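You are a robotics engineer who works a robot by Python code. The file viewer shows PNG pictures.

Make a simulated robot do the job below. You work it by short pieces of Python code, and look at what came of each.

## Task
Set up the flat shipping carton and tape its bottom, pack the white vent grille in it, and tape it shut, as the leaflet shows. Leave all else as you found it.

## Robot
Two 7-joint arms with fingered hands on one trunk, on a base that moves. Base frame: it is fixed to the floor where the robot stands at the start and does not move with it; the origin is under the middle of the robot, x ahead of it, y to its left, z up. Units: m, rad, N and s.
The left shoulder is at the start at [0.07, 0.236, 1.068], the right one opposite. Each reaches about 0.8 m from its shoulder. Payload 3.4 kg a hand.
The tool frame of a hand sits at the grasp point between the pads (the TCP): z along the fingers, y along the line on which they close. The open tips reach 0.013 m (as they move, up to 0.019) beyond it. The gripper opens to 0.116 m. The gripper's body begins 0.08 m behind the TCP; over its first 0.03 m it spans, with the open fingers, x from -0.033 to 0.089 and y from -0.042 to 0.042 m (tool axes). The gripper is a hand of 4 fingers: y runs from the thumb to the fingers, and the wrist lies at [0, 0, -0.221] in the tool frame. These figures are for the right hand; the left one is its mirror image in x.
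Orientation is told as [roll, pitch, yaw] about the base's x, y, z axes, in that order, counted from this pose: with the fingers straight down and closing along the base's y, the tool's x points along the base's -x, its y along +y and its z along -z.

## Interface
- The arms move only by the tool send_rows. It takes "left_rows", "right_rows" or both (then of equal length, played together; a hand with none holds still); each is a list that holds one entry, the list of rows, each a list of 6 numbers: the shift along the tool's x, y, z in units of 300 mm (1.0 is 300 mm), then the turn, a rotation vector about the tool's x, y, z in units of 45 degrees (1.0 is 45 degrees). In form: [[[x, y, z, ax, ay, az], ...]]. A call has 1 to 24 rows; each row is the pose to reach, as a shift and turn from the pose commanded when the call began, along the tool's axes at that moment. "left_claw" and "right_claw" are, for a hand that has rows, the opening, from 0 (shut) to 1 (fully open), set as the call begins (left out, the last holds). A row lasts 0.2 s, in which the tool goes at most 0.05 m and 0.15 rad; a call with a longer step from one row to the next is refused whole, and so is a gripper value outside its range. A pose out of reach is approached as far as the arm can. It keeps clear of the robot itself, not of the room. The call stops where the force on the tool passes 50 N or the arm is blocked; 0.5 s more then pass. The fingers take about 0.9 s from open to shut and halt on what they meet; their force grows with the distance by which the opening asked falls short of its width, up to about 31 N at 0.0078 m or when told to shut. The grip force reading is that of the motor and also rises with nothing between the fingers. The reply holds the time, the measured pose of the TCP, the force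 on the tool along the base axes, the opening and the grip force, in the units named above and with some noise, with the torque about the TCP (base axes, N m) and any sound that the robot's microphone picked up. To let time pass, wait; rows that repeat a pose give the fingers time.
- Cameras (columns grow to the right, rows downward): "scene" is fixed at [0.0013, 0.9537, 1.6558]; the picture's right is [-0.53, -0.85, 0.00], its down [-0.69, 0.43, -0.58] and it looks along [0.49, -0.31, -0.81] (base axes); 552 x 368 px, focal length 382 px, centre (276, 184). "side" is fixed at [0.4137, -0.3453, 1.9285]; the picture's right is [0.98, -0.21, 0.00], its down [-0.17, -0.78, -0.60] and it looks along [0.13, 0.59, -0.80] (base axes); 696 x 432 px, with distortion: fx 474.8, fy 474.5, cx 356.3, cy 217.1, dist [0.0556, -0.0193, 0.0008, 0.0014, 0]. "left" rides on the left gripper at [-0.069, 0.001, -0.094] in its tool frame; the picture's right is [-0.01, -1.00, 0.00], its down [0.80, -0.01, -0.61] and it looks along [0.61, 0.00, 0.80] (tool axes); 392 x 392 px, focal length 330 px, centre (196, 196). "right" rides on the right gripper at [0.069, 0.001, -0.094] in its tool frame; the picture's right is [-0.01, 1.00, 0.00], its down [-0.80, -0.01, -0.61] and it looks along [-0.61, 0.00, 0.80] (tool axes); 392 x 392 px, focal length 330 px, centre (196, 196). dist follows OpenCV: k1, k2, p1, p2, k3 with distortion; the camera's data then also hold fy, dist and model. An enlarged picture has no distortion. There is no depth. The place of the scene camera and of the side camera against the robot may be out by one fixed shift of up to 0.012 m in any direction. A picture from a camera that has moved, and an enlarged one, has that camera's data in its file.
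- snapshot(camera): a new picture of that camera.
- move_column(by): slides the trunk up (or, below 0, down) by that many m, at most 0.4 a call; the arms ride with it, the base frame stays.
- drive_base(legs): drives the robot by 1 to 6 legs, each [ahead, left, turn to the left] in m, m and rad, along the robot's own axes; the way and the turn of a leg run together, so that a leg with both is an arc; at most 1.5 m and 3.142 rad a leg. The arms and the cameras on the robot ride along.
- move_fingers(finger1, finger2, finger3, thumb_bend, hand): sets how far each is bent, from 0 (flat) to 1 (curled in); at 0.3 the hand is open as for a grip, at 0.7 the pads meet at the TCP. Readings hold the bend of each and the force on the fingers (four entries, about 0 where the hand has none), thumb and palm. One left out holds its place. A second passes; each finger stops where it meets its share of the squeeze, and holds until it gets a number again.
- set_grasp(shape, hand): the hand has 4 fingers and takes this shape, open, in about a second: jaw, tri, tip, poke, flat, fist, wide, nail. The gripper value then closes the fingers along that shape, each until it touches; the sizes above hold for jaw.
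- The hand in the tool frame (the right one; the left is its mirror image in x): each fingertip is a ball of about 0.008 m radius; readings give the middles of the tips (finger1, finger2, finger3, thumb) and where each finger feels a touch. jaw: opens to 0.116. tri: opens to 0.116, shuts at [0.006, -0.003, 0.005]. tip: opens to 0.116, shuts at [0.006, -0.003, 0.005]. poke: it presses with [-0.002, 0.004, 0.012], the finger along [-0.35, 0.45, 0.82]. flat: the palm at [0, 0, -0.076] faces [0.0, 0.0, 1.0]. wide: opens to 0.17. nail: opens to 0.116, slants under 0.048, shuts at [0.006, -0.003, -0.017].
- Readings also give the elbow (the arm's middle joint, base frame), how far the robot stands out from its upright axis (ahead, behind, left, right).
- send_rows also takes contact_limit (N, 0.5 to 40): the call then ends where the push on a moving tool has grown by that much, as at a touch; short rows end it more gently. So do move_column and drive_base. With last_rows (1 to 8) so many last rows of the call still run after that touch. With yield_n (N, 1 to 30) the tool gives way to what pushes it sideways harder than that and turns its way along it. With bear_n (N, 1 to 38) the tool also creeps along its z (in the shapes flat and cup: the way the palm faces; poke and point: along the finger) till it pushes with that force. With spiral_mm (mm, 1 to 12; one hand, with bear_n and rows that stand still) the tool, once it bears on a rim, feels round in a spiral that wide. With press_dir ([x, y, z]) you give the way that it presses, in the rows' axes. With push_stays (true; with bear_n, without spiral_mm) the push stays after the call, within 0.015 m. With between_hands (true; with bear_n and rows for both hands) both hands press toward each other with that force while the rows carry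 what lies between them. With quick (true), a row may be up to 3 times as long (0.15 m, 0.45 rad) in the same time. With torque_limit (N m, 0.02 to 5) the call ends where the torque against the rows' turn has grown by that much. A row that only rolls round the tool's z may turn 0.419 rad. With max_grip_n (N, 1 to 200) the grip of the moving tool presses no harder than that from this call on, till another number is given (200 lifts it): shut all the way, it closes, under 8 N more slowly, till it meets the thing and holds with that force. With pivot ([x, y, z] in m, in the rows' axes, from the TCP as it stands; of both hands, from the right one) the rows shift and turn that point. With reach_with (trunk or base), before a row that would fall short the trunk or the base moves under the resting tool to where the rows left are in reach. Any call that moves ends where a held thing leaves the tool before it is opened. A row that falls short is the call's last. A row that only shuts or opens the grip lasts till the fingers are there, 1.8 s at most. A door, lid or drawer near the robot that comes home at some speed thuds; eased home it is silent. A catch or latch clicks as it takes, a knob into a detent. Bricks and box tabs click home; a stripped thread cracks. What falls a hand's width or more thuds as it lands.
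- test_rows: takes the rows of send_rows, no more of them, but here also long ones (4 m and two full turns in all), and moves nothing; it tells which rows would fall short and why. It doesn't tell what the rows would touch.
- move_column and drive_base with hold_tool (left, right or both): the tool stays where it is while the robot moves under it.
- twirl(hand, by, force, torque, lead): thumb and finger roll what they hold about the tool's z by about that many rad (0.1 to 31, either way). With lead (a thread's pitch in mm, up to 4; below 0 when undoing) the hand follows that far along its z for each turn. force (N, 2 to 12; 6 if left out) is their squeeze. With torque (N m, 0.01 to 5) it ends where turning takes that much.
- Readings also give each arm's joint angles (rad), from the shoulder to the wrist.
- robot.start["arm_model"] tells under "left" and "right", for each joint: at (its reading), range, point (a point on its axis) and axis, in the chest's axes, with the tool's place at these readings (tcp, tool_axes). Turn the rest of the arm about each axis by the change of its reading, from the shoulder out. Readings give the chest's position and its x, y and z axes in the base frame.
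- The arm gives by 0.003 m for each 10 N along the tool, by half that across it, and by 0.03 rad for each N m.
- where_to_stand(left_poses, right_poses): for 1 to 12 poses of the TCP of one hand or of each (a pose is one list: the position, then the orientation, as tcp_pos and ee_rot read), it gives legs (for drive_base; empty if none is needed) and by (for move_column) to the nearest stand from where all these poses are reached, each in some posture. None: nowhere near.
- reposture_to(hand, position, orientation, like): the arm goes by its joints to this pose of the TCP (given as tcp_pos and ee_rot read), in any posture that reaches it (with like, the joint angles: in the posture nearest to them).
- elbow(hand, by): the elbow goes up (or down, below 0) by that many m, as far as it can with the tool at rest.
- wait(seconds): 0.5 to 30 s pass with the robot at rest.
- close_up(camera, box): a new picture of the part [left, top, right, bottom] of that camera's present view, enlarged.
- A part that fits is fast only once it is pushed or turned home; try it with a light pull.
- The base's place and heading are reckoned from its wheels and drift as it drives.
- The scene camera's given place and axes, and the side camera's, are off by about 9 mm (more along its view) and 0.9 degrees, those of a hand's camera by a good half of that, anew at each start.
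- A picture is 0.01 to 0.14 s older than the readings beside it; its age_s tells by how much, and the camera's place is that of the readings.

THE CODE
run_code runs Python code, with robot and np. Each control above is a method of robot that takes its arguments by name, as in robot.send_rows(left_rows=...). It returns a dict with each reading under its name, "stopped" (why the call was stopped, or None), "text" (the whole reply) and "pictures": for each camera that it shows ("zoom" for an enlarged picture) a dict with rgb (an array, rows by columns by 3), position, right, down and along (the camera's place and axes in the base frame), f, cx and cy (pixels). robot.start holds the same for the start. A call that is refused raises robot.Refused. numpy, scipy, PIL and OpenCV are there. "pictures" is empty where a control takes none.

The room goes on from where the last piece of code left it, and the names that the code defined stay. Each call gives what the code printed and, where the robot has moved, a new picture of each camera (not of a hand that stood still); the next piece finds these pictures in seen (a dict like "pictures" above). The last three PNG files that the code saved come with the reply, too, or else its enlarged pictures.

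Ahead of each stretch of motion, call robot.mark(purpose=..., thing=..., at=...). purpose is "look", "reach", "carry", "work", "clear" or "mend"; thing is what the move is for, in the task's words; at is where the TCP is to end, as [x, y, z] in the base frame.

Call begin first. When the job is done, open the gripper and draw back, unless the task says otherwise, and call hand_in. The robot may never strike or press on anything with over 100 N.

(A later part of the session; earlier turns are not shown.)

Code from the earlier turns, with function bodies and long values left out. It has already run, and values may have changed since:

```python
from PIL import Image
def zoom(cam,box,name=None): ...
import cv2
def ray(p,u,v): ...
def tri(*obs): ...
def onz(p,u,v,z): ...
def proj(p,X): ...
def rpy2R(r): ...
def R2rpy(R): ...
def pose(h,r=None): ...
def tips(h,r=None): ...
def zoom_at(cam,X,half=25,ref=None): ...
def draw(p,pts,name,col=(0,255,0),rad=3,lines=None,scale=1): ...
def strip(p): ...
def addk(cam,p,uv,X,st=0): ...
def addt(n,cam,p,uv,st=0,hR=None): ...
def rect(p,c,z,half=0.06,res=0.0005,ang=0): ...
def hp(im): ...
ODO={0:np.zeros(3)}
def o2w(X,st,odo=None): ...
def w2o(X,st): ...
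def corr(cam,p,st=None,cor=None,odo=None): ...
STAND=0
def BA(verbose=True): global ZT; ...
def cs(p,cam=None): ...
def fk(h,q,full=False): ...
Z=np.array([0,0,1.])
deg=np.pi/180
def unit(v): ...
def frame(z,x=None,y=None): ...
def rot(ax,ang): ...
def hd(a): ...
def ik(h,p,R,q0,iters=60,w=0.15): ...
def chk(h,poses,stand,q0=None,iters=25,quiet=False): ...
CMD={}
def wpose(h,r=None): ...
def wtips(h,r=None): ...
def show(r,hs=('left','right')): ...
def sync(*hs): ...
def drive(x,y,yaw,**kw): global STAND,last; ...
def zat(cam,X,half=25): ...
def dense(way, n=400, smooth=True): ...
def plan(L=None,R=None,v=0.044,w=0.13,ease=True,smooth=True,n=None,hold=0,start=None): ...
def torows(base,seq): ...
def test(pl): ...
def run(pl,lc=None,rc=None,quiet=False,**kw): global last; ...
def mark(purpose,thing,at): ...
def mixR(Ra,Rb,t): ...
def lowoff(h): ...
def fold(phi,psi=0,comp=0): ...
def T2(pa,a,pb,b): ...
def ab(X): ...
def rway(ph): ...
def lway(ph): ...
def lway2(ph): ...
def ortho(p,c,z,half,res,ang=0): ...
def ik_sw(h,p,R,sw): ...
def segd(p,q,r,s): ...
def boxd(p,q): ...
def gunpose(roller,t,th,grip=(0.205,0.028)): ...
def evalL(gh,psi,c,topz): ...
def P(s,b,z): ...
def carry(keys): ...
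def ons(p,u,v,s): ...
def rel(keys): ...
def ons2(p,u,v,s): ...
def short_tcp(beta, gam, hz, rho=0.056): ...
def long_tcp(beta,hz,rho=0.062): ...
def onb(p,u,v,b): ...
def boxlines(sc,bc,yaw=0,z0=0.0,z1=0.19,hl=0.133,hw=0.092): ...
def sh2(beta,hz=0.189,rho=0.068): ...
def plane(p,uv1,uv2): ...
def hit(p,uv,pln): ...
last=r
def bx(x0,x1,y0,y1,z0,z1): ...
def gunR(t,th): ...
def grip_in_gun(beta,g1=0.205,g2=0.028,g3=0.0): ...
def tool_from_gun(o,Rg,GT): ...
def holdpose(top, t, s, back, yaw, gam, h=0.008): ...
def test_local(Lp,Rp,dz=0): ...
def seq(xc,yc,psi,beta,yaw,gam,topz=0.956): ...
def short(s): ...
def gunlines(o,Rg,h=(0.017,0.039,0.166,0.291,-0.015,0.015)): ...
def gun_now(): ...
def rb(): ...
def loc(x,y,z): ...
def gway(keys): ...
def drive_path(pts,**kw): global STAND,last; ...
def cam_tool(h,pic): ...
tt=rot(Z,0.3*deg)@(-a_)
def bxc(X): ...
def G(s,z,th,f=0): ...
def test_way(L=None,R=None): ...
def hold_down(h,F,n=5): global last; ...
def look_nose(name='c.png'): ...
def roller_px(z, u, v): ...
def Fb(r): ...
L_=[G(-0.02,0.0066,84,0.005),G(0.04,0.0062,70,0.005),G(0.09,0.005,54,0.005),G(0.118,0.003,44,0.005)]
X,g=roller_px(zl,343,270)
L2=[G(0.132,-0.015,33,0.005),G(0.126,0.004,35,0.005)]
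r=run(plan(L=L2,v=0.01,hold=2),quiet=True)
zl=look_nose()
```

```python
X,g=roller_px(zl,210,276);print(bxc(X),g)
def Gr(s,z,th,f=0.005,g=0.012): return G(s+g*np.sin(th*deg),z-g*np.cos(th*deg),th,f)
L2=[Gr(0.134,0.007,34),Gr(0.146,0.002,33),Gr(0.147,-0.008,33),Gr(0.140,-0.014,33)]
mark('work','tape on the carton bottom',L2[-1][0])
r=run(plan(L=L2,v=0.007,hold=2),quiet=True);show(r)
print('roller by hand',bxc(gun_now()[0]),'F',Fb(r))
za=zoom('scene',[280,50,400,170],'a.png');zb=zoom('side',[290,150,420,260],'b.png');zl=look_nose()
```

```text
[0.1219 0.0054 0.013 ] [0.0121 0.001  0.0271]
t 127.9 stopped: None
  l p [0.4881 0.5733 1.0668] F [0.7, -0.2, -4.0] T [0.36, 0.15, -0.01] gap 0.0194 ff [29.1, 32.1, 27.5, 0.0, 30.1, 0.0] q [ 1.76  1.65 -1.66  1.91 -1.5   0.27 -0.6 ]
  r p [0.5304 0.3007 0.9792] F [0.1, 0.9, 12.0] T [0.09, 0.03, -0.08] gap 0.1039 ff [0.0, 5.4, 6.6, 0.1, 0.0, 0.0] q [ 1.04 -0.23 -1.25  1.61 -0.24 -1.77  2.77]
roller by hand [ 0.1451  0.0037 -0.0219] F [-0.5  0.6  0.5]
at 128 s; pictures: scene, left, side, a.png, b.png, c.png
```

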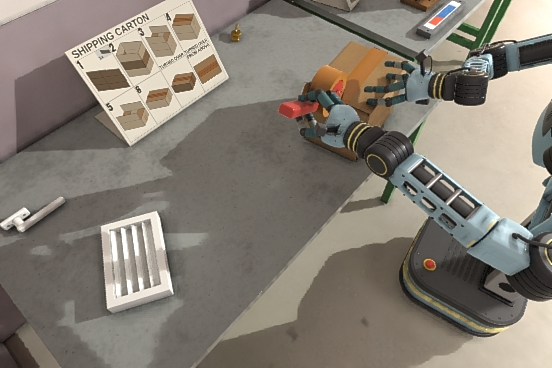

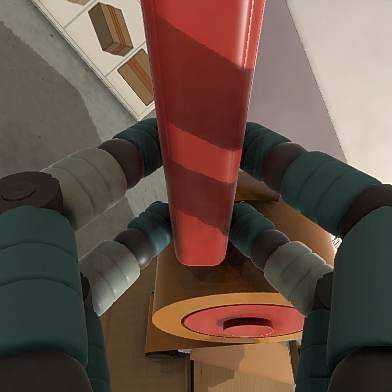

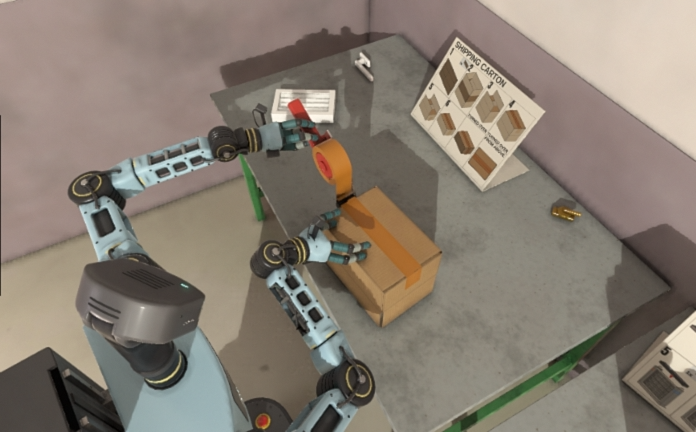

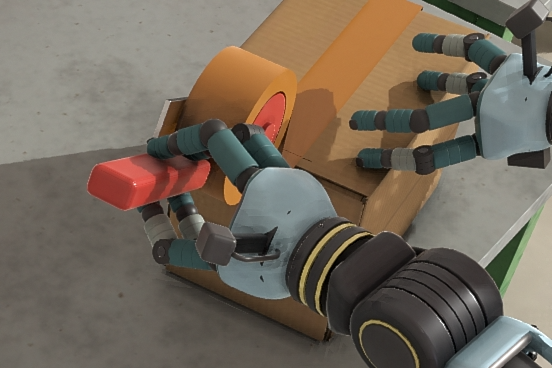

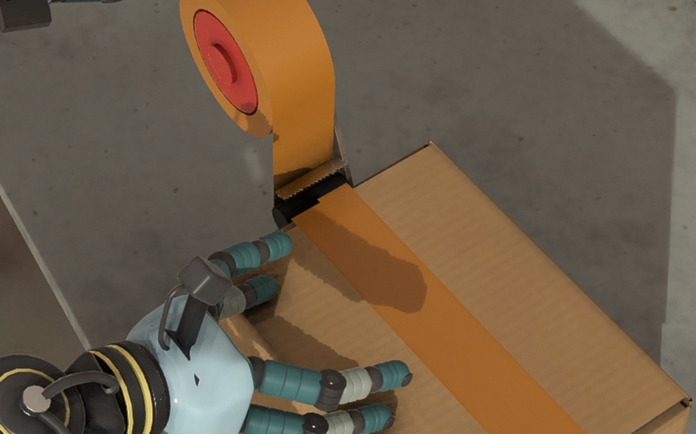

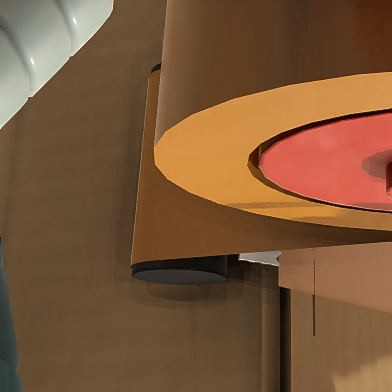

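```python
X,g=roller_px(zl,180,273);print(bxc(X),g)
L2=[G(0.139,-0.016,33,0.005),G(0.133,-0.014,33,0.005),G(0.133,-0.028,32,0.005),G(0.133,-0.046,32,0.005)]
mark('work','tape on the carton bottom',L2[-1][0])
r=run(plan(L=L2,v=0.007,hold=2),quiet=True);show(r)
print('roller by hand',bxc(gun_now()[0]),'F',Fb(r))
za=zoom('scene',[280,50,400,170],'a.png');zb=zoom('side',[290,150,420,260],'b.png');zl=look_nose()
```

```text
[ 0.1447  0.0027 -0.0194] [0.0023 0.001  0.0275]
t 130.1 stopped: None
  l p [0.4926 0.5651 1.0423] F [-1.6, 2.2, -4.3] T [0.63, 0.26, 0.01] gap 0.0195 ff [28.3, 34.5, 27.4, 0.0, 30.9, 0.0] q [ 1.7   1.65 -1.68  1.93 -1.62  0.2  -0.5 ]
  r p [0.5307 0.3005 0.9791] F [1.1, 0.1, 10.8] T [0.11, 0.01, -0.02] gap 0.1034 ff [0.0, 4.8, 6.4, 0.1, 0.1, 0.0] q [ 1.04 -0.23 -1.24  1.61 -0.24 -1.78  2.77]
roller by hand [ 0.135   0.0039 -0.0455] F [ 2.7 -0.6  0.2]
at 130 s; pictures: scene, left, side, a.png, b.png, c.png
```

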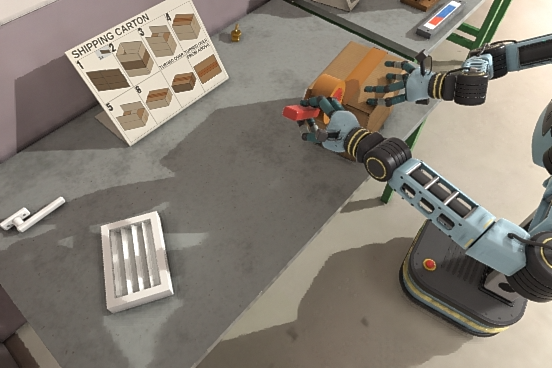

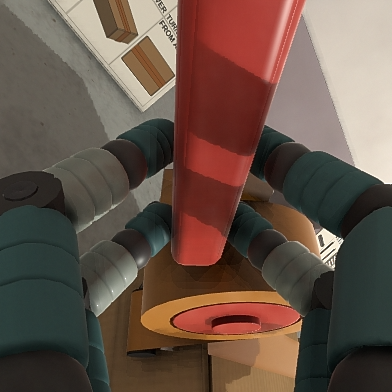

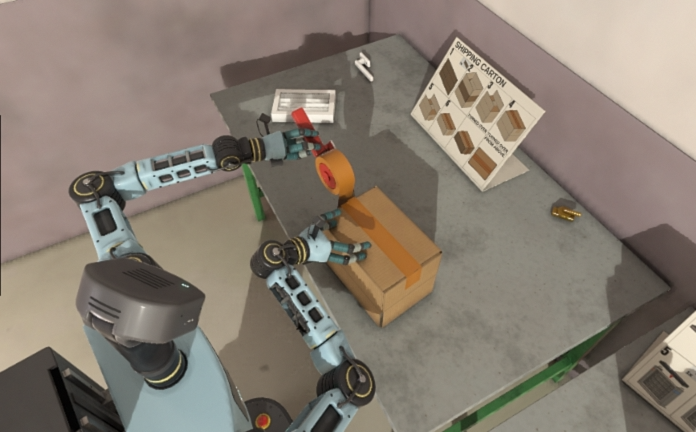

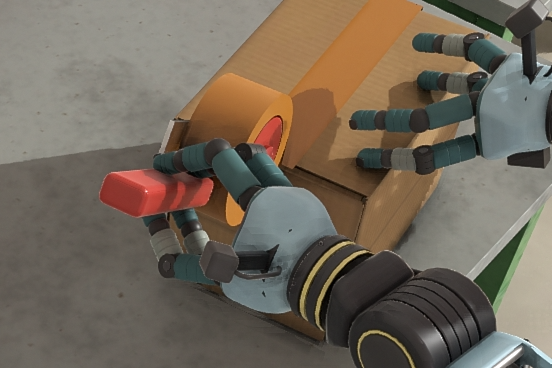

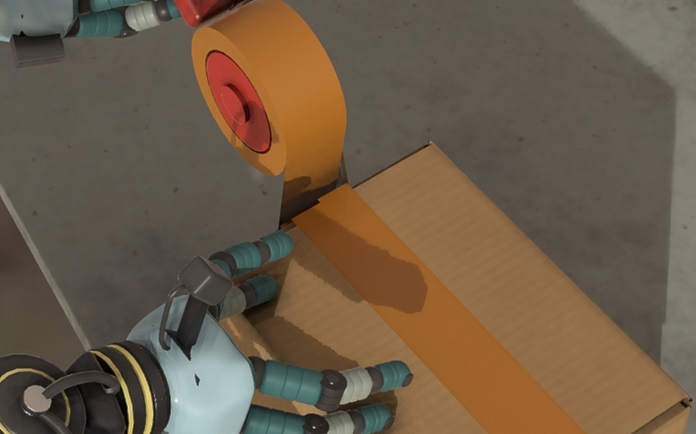

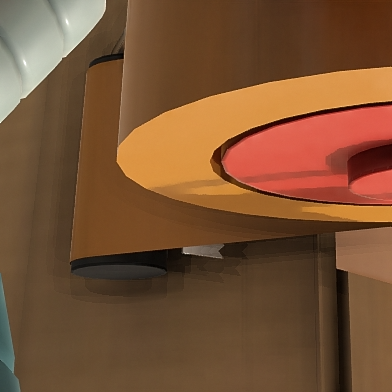

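```python
X,g=roller_px(zl,119,270);print(bxc(X),g)
z=zoom('left',[140,320,220,392]);im=z['rgb'].astype(float);im=np.clip(im*2.0,0,255).astype(np.uint8)
Image.fromarray(cv2.resize(im,None,fx=2,fy=2,interpolation=cv2.INTER_CUBIC)).save('a.png')
zr=robot.snapshot(camera='right')['pictures']['right'];Image.fromarray(cv2.resize(zr['rgb'],None,fx=2,fy=2,interpolation=cv2.INTER_CUBIC)).save('b.png')
zoom('side',[330,180,375,215],'c.png')
```

```text
[ 0.1426  0.0037 -0.0555] [-0.0125  0.001   0.0268]
at 130 s; pictures: a.png, b.png, c.png
```

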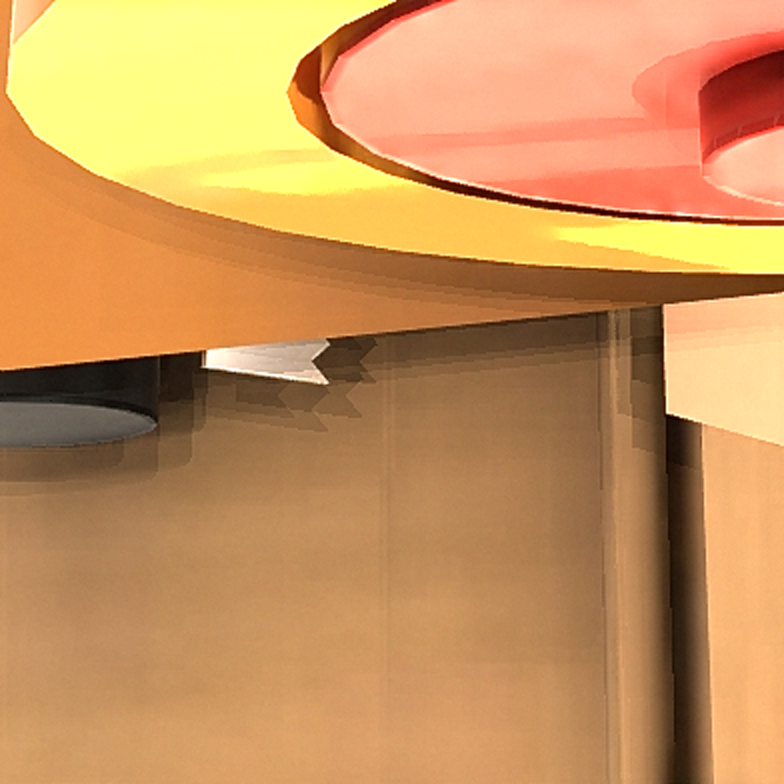

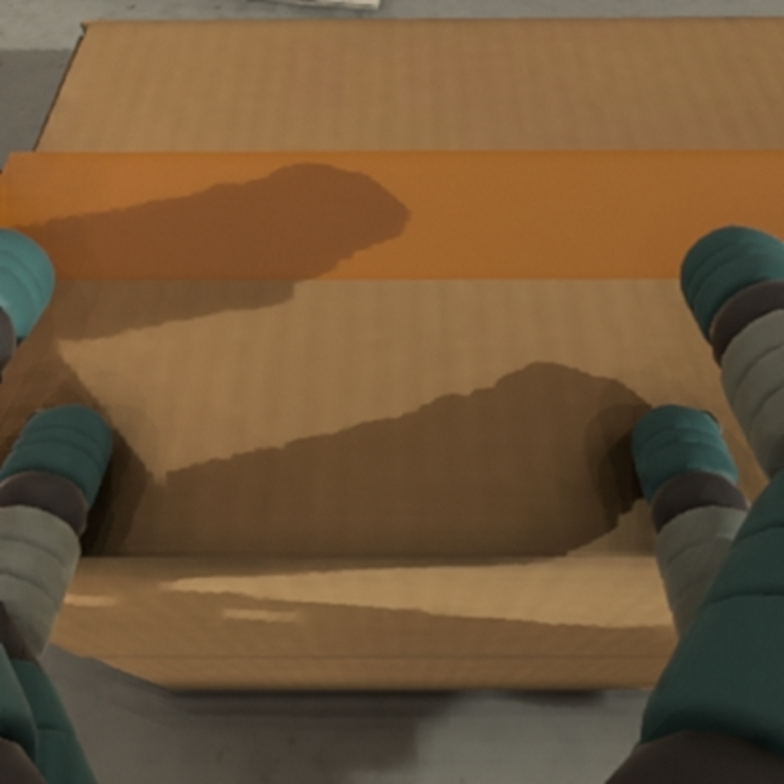

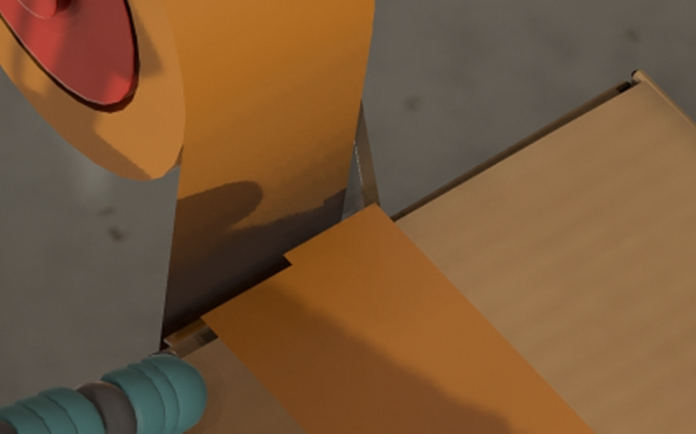

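```python
L2=[G(0.123,-0.040,30,0.005)]
mark('work','tape on the carton bottom',L2[-1][0])
r=run(plan(L=L2,v=0.005,hold=3),quiet=True);show(r)
print('roller by hand',bxc(gun_now()[0]),'F',Fb(r))
zl=look_nose()
z=zoom('left',[120,312,220,392]);im=z['rgb'].astype(float);im=np.clip(im*1.7,0,255).astype(np.uint8)
Image.fromarray(cv2.resize(im,None,fx=2,fy=2,interpolation=cv2.INTER_CUBIC)).save('a.png')
```

```text
t 131.2 stopped: None
  l p [0.4941 0.5593 1.0426] F [-1.7, 5.7, -3.6] T [0.9, 0.39, -0.02] gap 0.0195 ff [27.3, 37.5, 26.6, 0.0, 32.5, 0.0] q [ 1.7   1.64 -1.67  1.95 -1.69  0.19 -0.4 ]
  r p [0.5302 0.2983 0.9792] F [-0.7, -1.3, 12.6] T [0.18, 0.07, 0.09] gap 0.1055 ff [0.0, 4.4, 7.2, 0.0, 0.0, 0.0] q [ 1.04 -0.23 -1.24  1.61 -0.24 -1.78  2.77]
roller by hand [ 0.1259  0.0024 -0.0414] F [5.9 0.8 0.9]
at 131 s; pictures: scene, left, side, c.png, a.png
```

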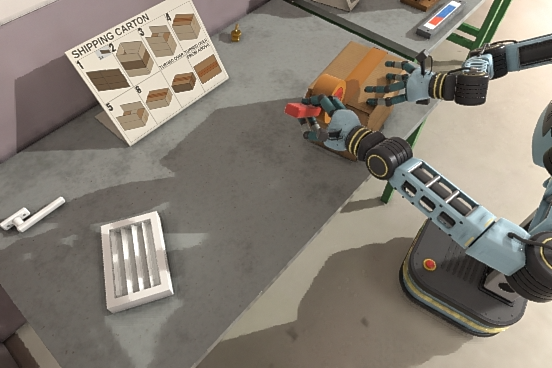

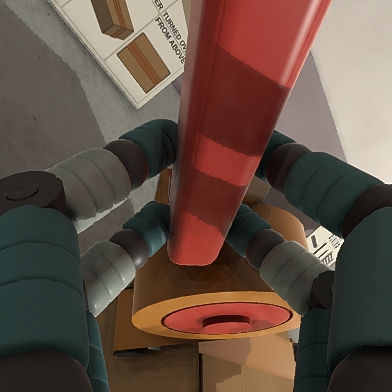

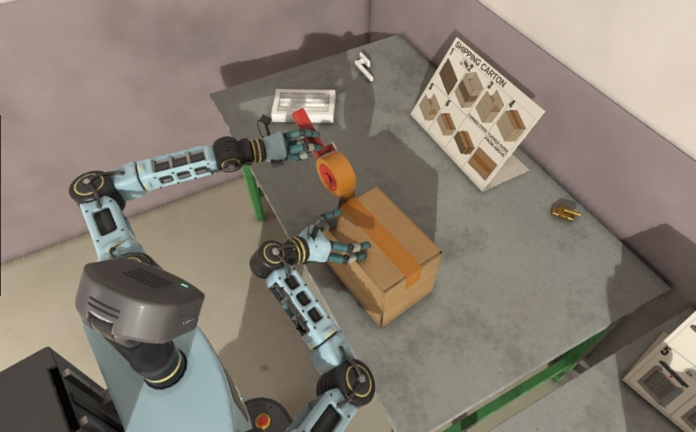

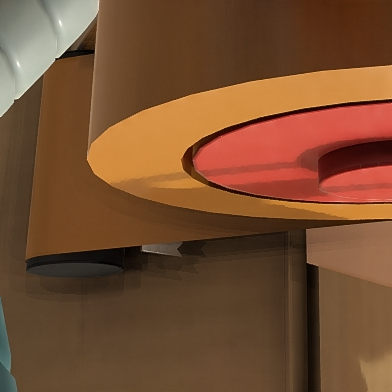

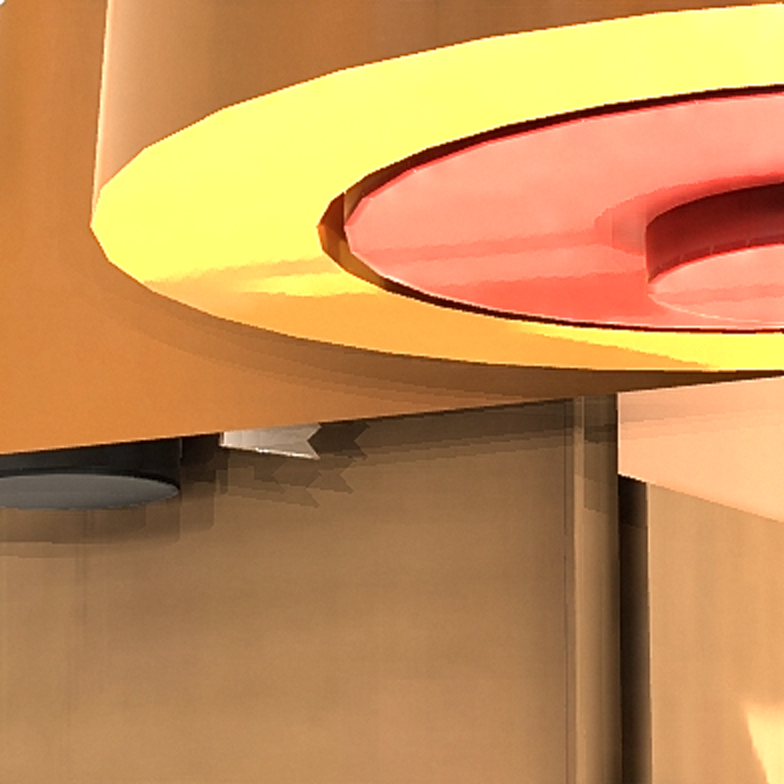

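```python
X,g=roller_px(zl,75,268);print(bxc(X),g)
L2=[G(0.123,-0.052,30,0.005)]
mark('work','tape on the carton bottom',L2[-1][0])
r=run(plan(L=L2,v=0.004,hold=3),quiet=True);show(r)
print('roller by hand',bxc(gun_now()[0]),'F',Fb(r))
def nose_bright(name='a.png',box=[110,302,220,392]):
    z=zoom('left',box);im=np.clip(z['rgb'].astype(float)*1.7,0,255).astype(np.uint8)
    Image.fromarray(cv2.resize(im,None,fx=2,fy=2,interpolation=cv2.INTER_CUBIC)).save(name)
zl=look_nose();nose_bright()
```

```text
[ 0.1393  0.0039 -0.0615] [-0.0241  0.001   0.025 ]
t 132.9 stopped: None
  l p [0.4956 0.5595 1.0309] F [-1.6, 5.0, -4.0] T [0.87, 0.41, -0.09] gap 0.0196 ff [27.4, 37.6, 26.4, 0.1, 32.7, 0.0] q [ 1.68  1.64 -1.69  1.95 -1.72  0.16 -0.39]
  r p [0.5312 0.3003 0.9792] F [0.9, -0.1, 11.0] T [0.12, 0.0, 0.04] gap 0.1036 ff [0.0, 4.7, 6.7, 0.0, 0.1, 0.0] q [ 1.04 -0.23 -1.24  1.61 -0.24 -1.78  2.77]
roller by hand [ 0.1255  0.0037 -0.0532] F [5.2 0.6 0.5]
at 133 s; pictures: scene, left, side, c.png, a.png
```

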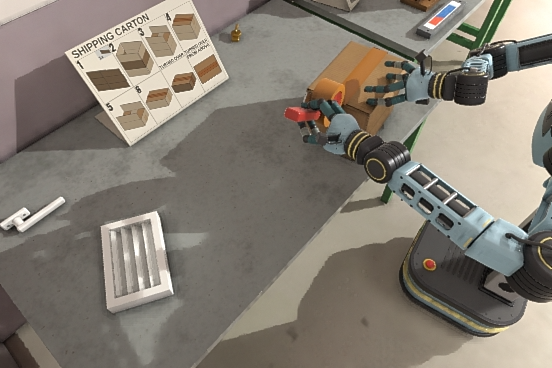

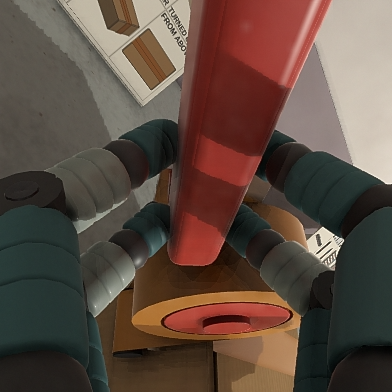

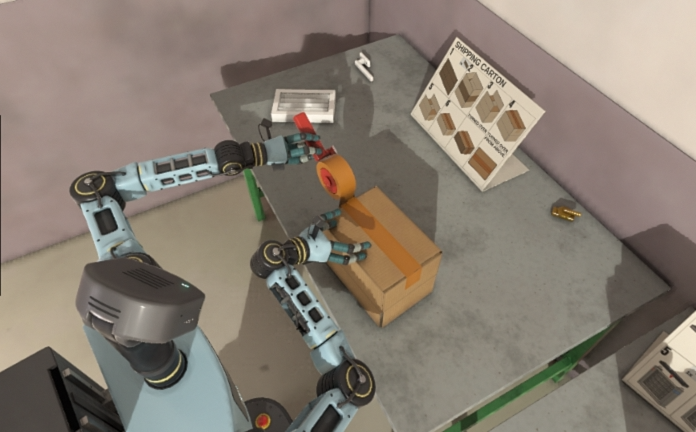

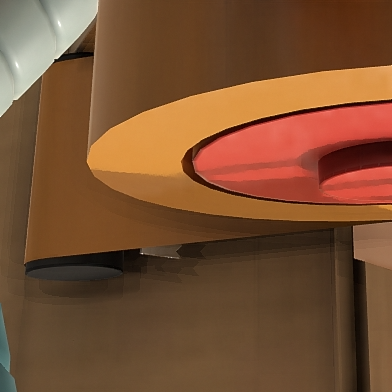

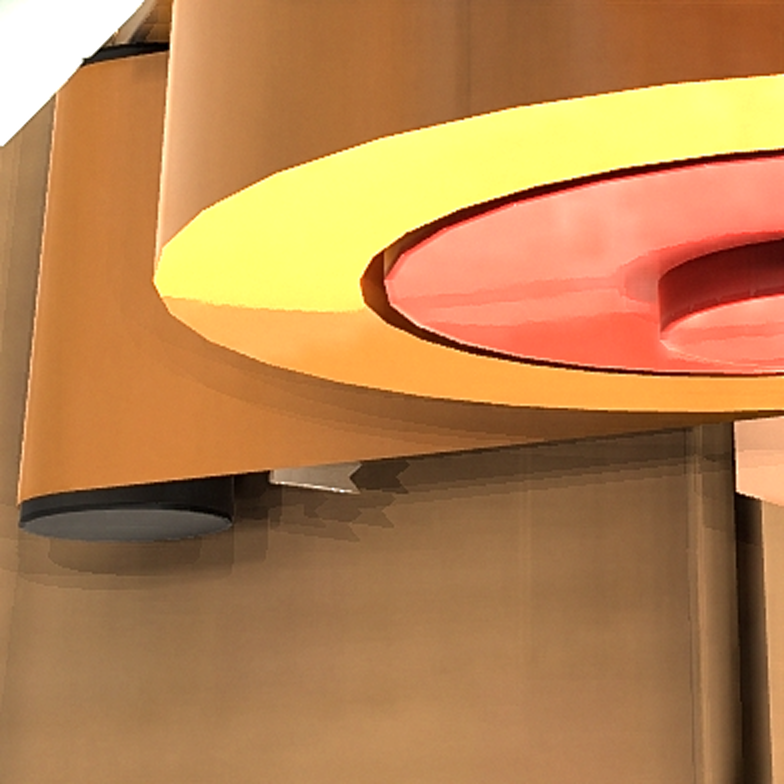

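```python
L2=[G(0.157,-0.056,28,0.005)]
mark('look','tape on the carton bottom',L2[-1][0])
r=run(plan(L=L2,v=0.008,hold=3),quiet=True);show(r)
print('roller by hand',bxc(gun_now()[0]),'F',Fb(r))
zl=look_nose();nose_bright(box=[130,292,230,392]);zoom('side',[325,175,385,220],'b.png')
```

```text
t 135.9 stopped: None
  l p [0.4792 0.5935 1.0201] F [-0.2, 0.8, -4.2] T [0.3, 0.16, -0.01] gap 0.0196 ff [30.3, 31.4, 28.9, 0.0, 29.2, 0.0] q [ 1.87  1.66 -1.91  1.83 -0.78  0.16 -1.31]
  r p [0.531  0.3002 0.9793] F [-0.3, -0.2, 11.6] T [0.1, 0.02, 0.01] gap 0.104 ff [0.0, 4.9, 6.4, 0.1, 0.0, 0.0] q [ 1.04 -0.23 -1.25  1.61 -0.24 -1.78  2.77]
roller by hand [ 0.1559  0.0038 -0.0546] F [0.8 0.1 0.3]
at 136 s; pictures: scene, left, side, c.png, a.png, b.png
```

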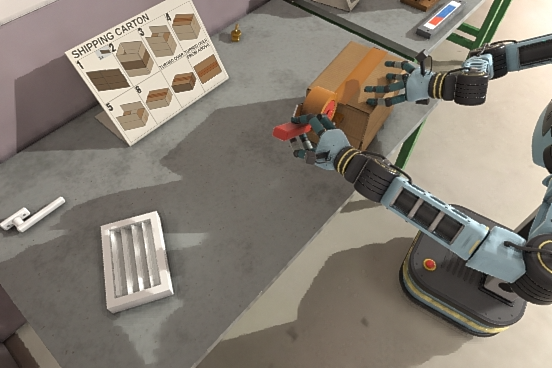

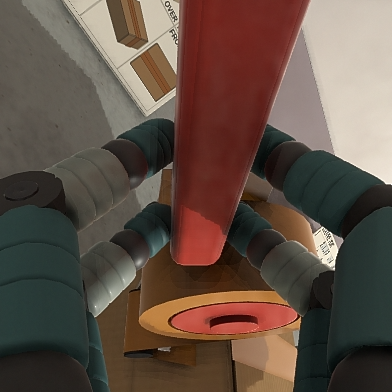

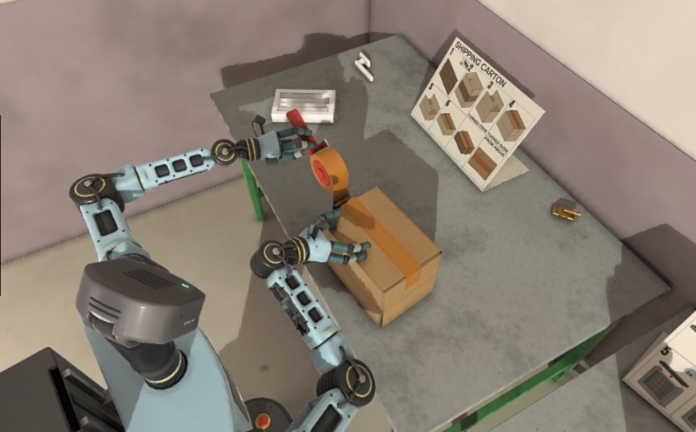

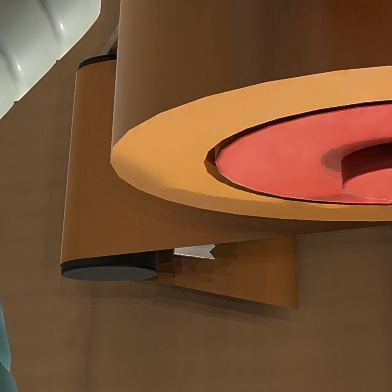

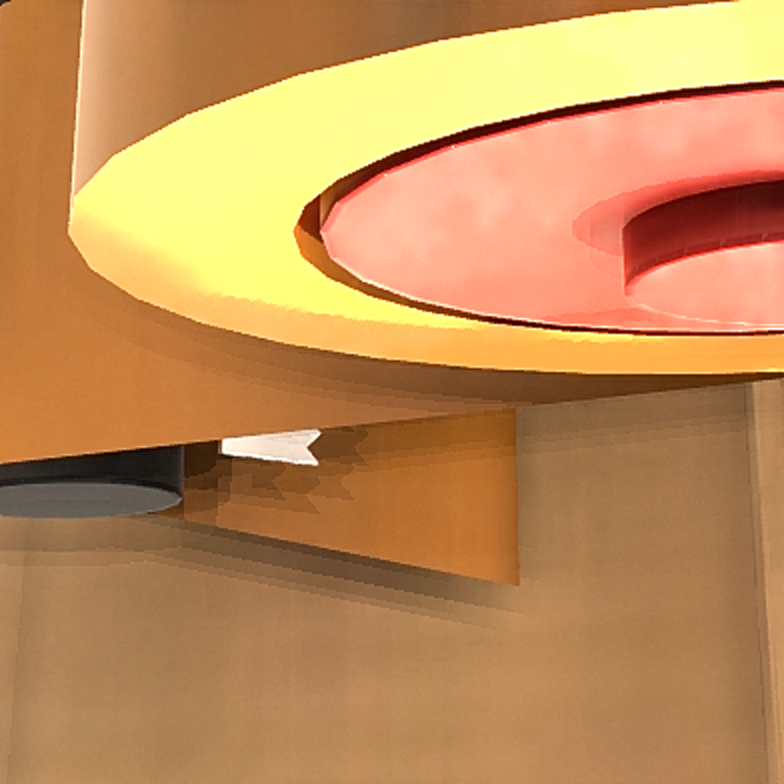

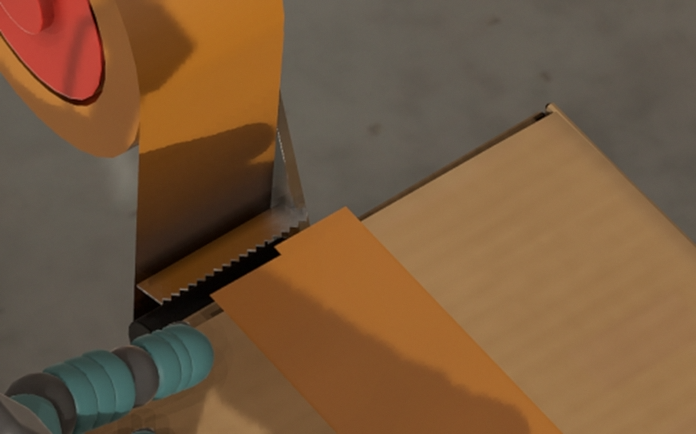

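```python
X,g=roller_px(zl,110,272);print(bxc(X),g)
L2=[G(0.158,-0.02,24,0.004),G(0.152,0.022,20,0.004),G(0.128,0.030,17,0.004),G(0.122,0.012,16,0.004),G(0.123,-0.006,16,0.004)]
L3=[G(0.132,-0.006,12,0.004),G(0.141,-0.004,5,0.004),G(0.141,-0.05,3,0.004),G(0.146,-0.05,30,0.004),G(0.15,-0.05,60,0.004),G(0.17,-0.04,75,0.004)]
s=test_way(L2+L3);print(s,last['left_elbow'])
if s.startswith('every'):
    mark('mend','tape on the carton bottom',L2[-1][0])
    r=run(plan(L=L2,v=0.014,hold=2),quiet=True);show(r)
    print('roller by hand',bxc(gun_now()[0]),'F',Fb(r),r['left_elbow'])
    zl=look_nose();zoom('side',[315,165,395,225],'b.png')
```

```text
[ 0.1641  0.0044 -0.0678] [-0.0155  0.001   0.0259]
every row is in reach [-0.023, 0.4541, 1.0664]
t 138.7 stopped: None
  l p [0.4851 0.58   1.0343] F [0.5, 1.2, 2.0] T [-0.63, -0.23, -0.05] gap 0.0194 ff [33.0, 26.8, 35.7, 0.1, 25.4, 0.1] q [ 1.96  1.67 -1.99  1.86 -0.5   0.12 -1.37]
  r p [0.5311 0.3006 0.9791] F [1.1, 0.1, 10.2] T [0.0, 0.01, -0.13] gap 0.1031 ff [0.1, 5.5, 5.3, 0.1, 0.1, 0.0] q [ 1.04 -0.23 -1.24  1.6  -0.24 -1.77  2.77]
roller by hand [0.1178 0.003  0.0015] F [0.9 0.9 6.5] [-0.0273, 0.4531, 1.0632]
at 139 s; pictures: scene, left, side, c.png, b.png
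```

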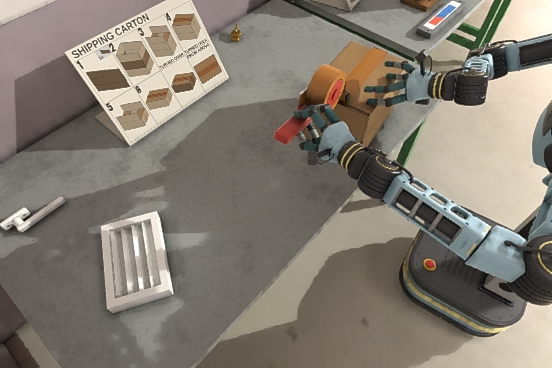

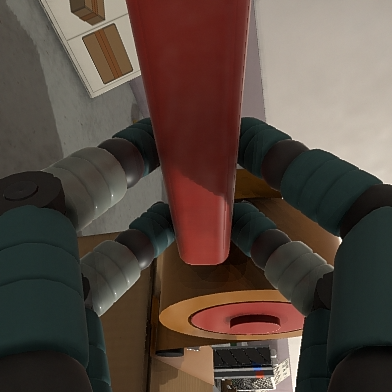

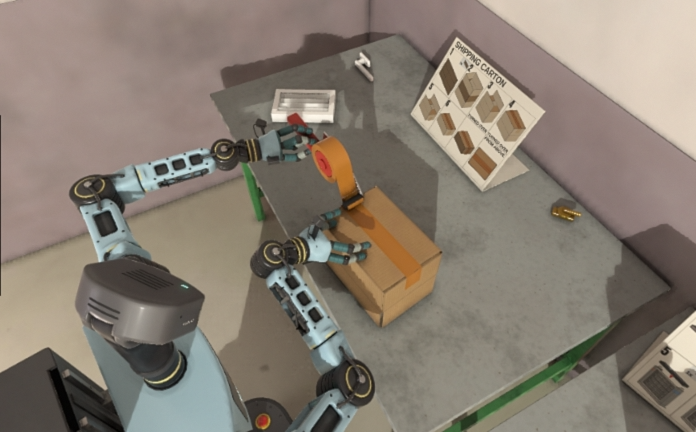

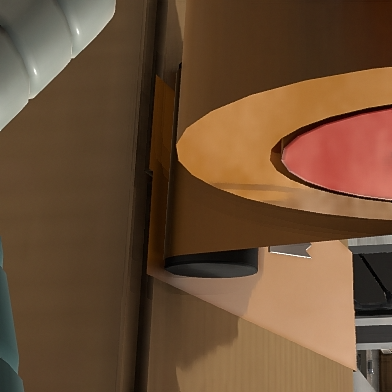

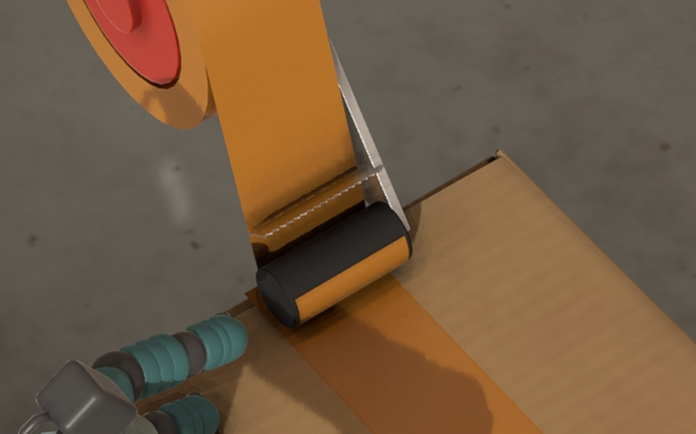

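```python
X,g=roller_px(zl,211,269);print(bxc(X),g)
L2=[G(0.134,-0.005,12,0.004),G(0.140,-0.004,8,0.004),G(0.143,-0.004,5,0.004),G(0.1425,-0.012,4,0.004)]
mark('work','tape on the carton bottom',L2[-1][0])
r=run(plan(L=L2,v=0.005,hold=2),quiet=True);show(r)
print('roller by hand',bxc(gun_now()[0]),'F',Fb(r))
zl=look_nose();zoom('side',[315,165,395,225],'b.png')
```

```text
[0.1158 0.0043 0.0131] [0.0117 0.001  0.0252]
t 142.0 stopped: None
  l p [0.4716 0.6118 0.9894] F [-1.7, 4.8, 1.4] T [-0.47, -0.14, -0.05] gap 0.0193 ff [32.6, 27.2, 34.2, 0.0, 26.3, 0.0] q [ 2.36  1.68 -2.54  1.71  0.46  0.29 -2.21]
  r p [0.5312 0.3004 0.9791] F [0.6, 1.4, 13.0] T [0.07, 0.02, -0.01] gap 0.1035 ff [0.1, 5.7, 6.9, 0.0, 0.1, 0.0] q [ 1.04 -0.22 -1.25  1.61 -0.24 -1.77  2.78]
roller by hand [ 0.1404  0.0033 -0.0039] F [5.1 0.4 5.9]
at 142 s; pictures: scene, left, side, c.png, b.png
```

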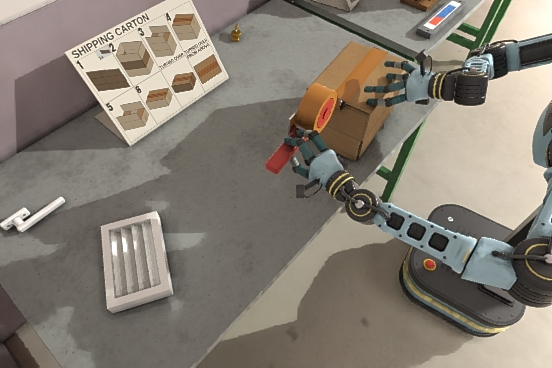

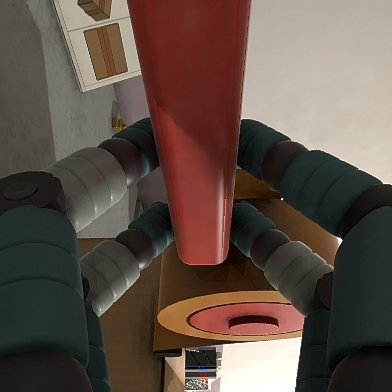

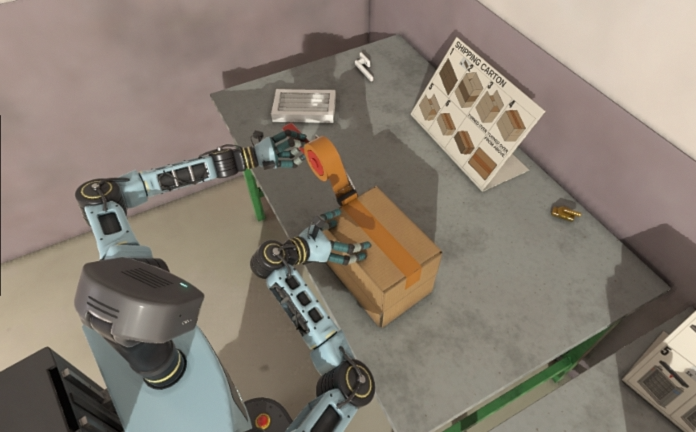

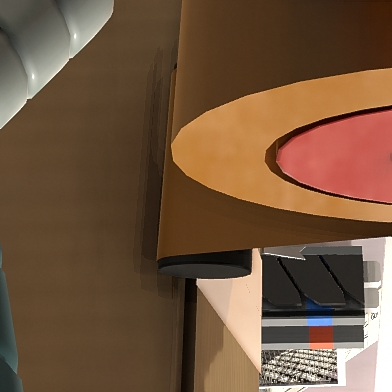

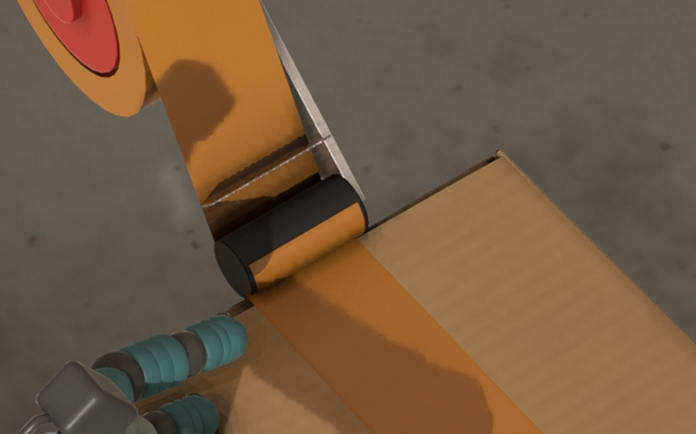

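```python
L2=[G(0.1445,-0.010,4,0.004),G(0.146,-0.010,4,0.004),G(0.146,-0.013,4,0.004),G(0.1455,-0.022,3,0.004),G(0.1455,-0.034,3,0.004),G(0.1455,-0.047,3,0.004)]
pl=plan(L=L2,v=0.004,n=16,ease=False,hold=2)
pl={'left':[(w2o(p,STAND),rot(Z,-ODO[STAND][2])@R) for p,R in [L2[0],L2[1],L2[1],L2[2]]]}
p2=plan(L=L2[3:],v=0.004,hold=2,start={'left':pl['left'][-1]});pl['left']+=p2['left'];print(len(pl['left']))
d=CMD['left'][1].T@rot(Z,-ODO[STAND][2])@(-tt)
mark('work','tape on the carton bottom',L2[-1][0])
r=run(pl,quiet=True,bear_n=6,press_dir=[float(x) for x in d]);show(r)
print('roller by hand',bxc(gun_now()[0]),'F',Fb(r))
zl=look_nose();nose_bright(box=[130,292,230,392]);zoom('scene',[290,70,380,150],'b.png')
```

```text
17
t 146.0 stopped: None
  l p [0.4698 0.6129 0.9513] F [-1.8, 5.3, 3.5] T [-1.39, -0.51, -0.08] gap 0.0192 ff [37.3, 24.4, 41.9, 0.0, 25.4, 0.0] q [ 2.21  1.59 -2.58  1.66  0.92  0.44 -2.58]
  r p [0.5311 0.2999 0.9791] F [0.9, -2.0, 11.7] T [0.13, 0.02, 0.07] gap 0.1034 ff [0.0, 4.6, 7.3, 0.0, 0.1, 0.0] q [ 1.04 -0.22 -1.25  1.61 -0.24 -1.77  2.78]
roller by hand [ 0.1404  0.0022 -0.0314] F [5.6 0.5 8. ]
at 146 s; pictures: scene, left, side, c.png, a.png, b.png
```

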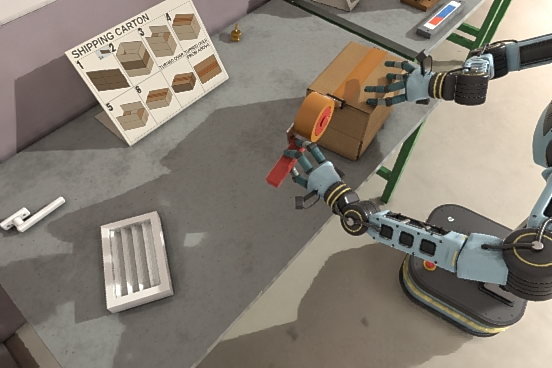

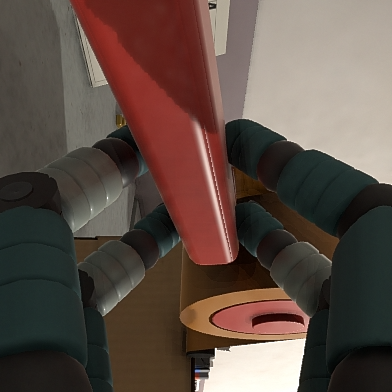

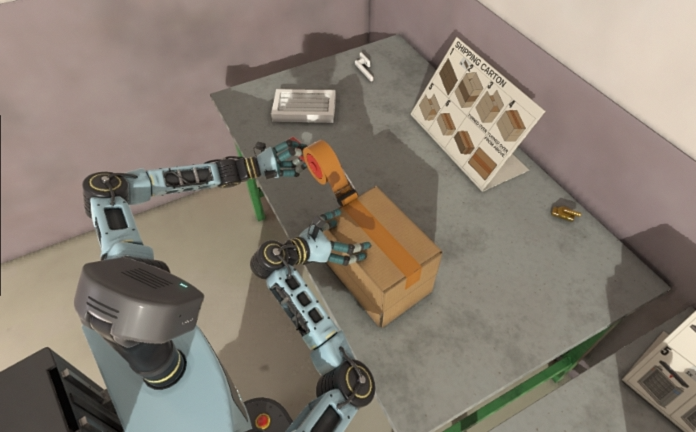

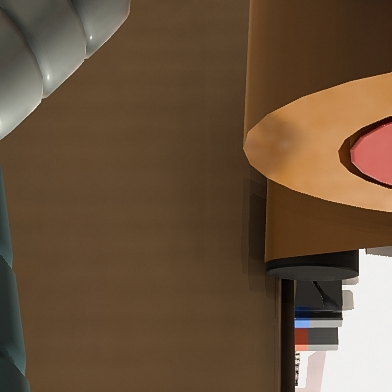

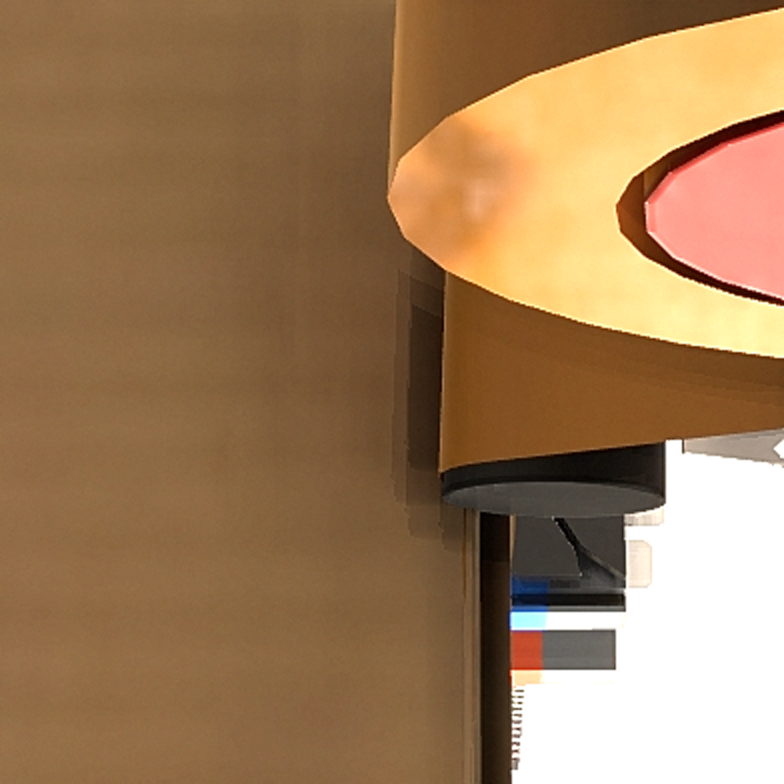

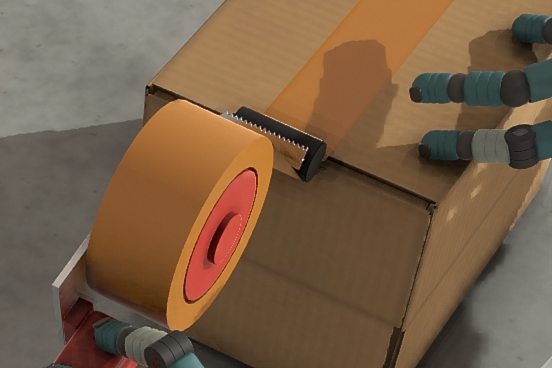

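```python
X,g=roller_px(zl,313,269);print(bxc(X),g)
def setcmd(h,W): CMD[h]=(w2o(W[0],STAND),rot(Z,-ODO[STAND][2])@W[1])
setcmd('left',G(0.1435,-0.047,3,0.004))
L2=[G(0.143,-0.028,4,0.004),G(0.144,-0.014,4,0.004),G(0.147,-0.011,4,0.004),G(0.1495,-0.013,4,0.004)]
mark('mend','tape on the carton bottom',L2[-1][0])
r=run(plan(L=L2,v=0.006,hold=2),quiet=True);show(r)
print('roller by hand',bxc(gun_now()[0]),'F',Fb(r))
zl=look_nose();zoom('scene',[290,70,380,150],'b.png')
```

```text
[0.1414 0.0036 0.0054] [0.0368 0.001  0.0248]
t 148.8 stopped: None
  l p [0.4693 0.6153 0.9869] F [0.2, 0.0, -3.6] T [0.28, 0.13, 0.0] gap 0.019 ff [29.1, 32.5, 27.3, 0.0, 30.0, 0.0] q [ 2.17  1.65 -2.4   1.69  0.58  0.32 -2.32]
  r p [0.5315 0.3    0.9792] F [-0.1, 0.8, 10.8] T [0.11, 0.03, -0.03] gap 0.1038 ff [0.1, 4.9, 6.1, 0.0, 0.0, 0.0] q [ 1.03 -0.22 -1.25  1.61 -0.24 -1.77  2.78]
roller by hand [ 0.1453  0.0026 -0.01  ] F [-0.1  0.2  0.9]
at 149 s; pictures: scene, left, side, c.png, b.png
```

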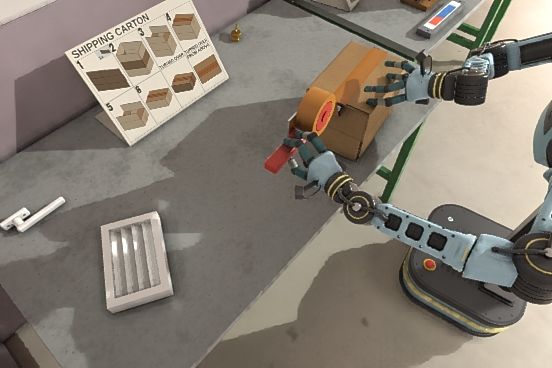

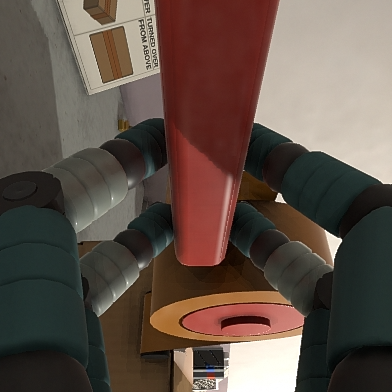

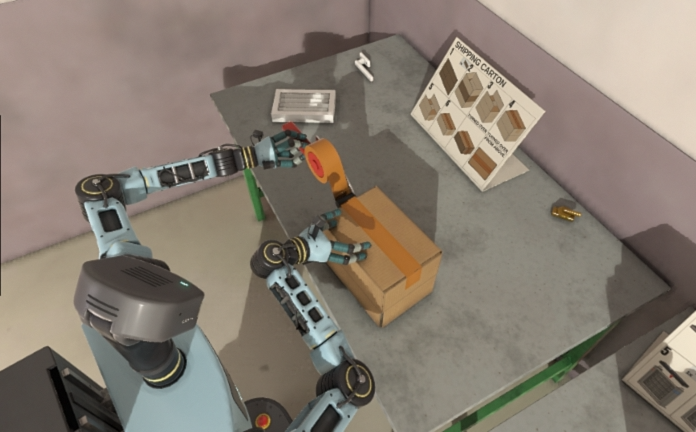

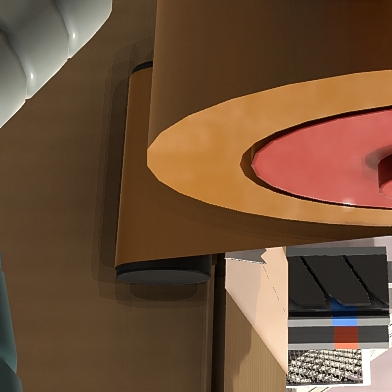

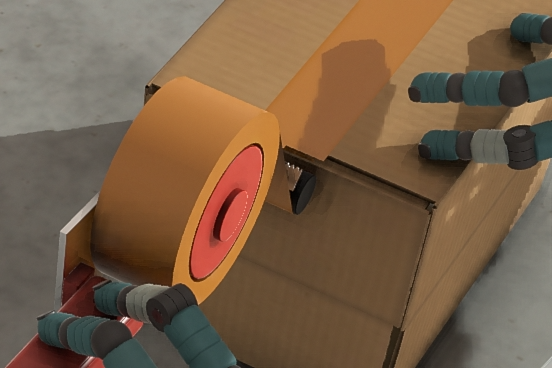

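```python
X,g=roller_px(zl,163,275);print(bxc(X),g)
W0=G(0.1475,-0.013,4,0.004)
pl={'left':[(w2o(W0[0],STAND),rot(Z,-ODO[STAND][2])@W0[1])]*5}
p2=plan(L=[G(0.1475,-0.052,4,0.004)],v=0.004,hold=2,start={'left':pl['left'][-1]});pl['left']+=p2['left'];print(len(pl['left']))
d=CMD['left'][1].T@rot(Z,-ODO[STAND][2])@(-tt)
mark('work','tape on the carton bottom',G(0.145,-0.052,4,0.004)[0])
r=run(pl,quiet=True,bear_n=6,press_dir=[float(x) for x in d]);show(r)
print('roller by hand',bxc(gun_now()[0]),'F',Fb(r))
zl=look_nose();nose_bright(box=[130,292,230,392]);zoom('scene',[290,70,380,150],'b.png')
```

```text
[ 0.1465  0.001  -0.0126] [-0.0027  0.001   0.0281]
18
t 152.8 stopped: None
  l p [0.4718 0.6102 0.9473] F [-2.1, 5.5, -3.8] T [0.59, 0.25, 0.0] gap 0.019 ff [27.9, 35.0, 27.6, 0.0, 31.1, 0.1] q [ 2.15  1.58 -2.53  1.66  0.94  0.42 -2.68]
  r p [0.5318 0.3001 0.978 ] F [0.3, -1.9, 11.6] T [0.2, 0.08, 0.03] gap 0.1034 ff [0.0, 3.7, 7.7, 0.0, 0.1, 0.0] q [ 1.03 -0.22 -1.25  1.61 -0.24 -1.77  2.78]
roller by hand [ 0.14    0.0034 -0.0513] F [5.9 0.3 0.7]
at 153 s; pictures: scene, left, side, c.png, a.png, b.png
```

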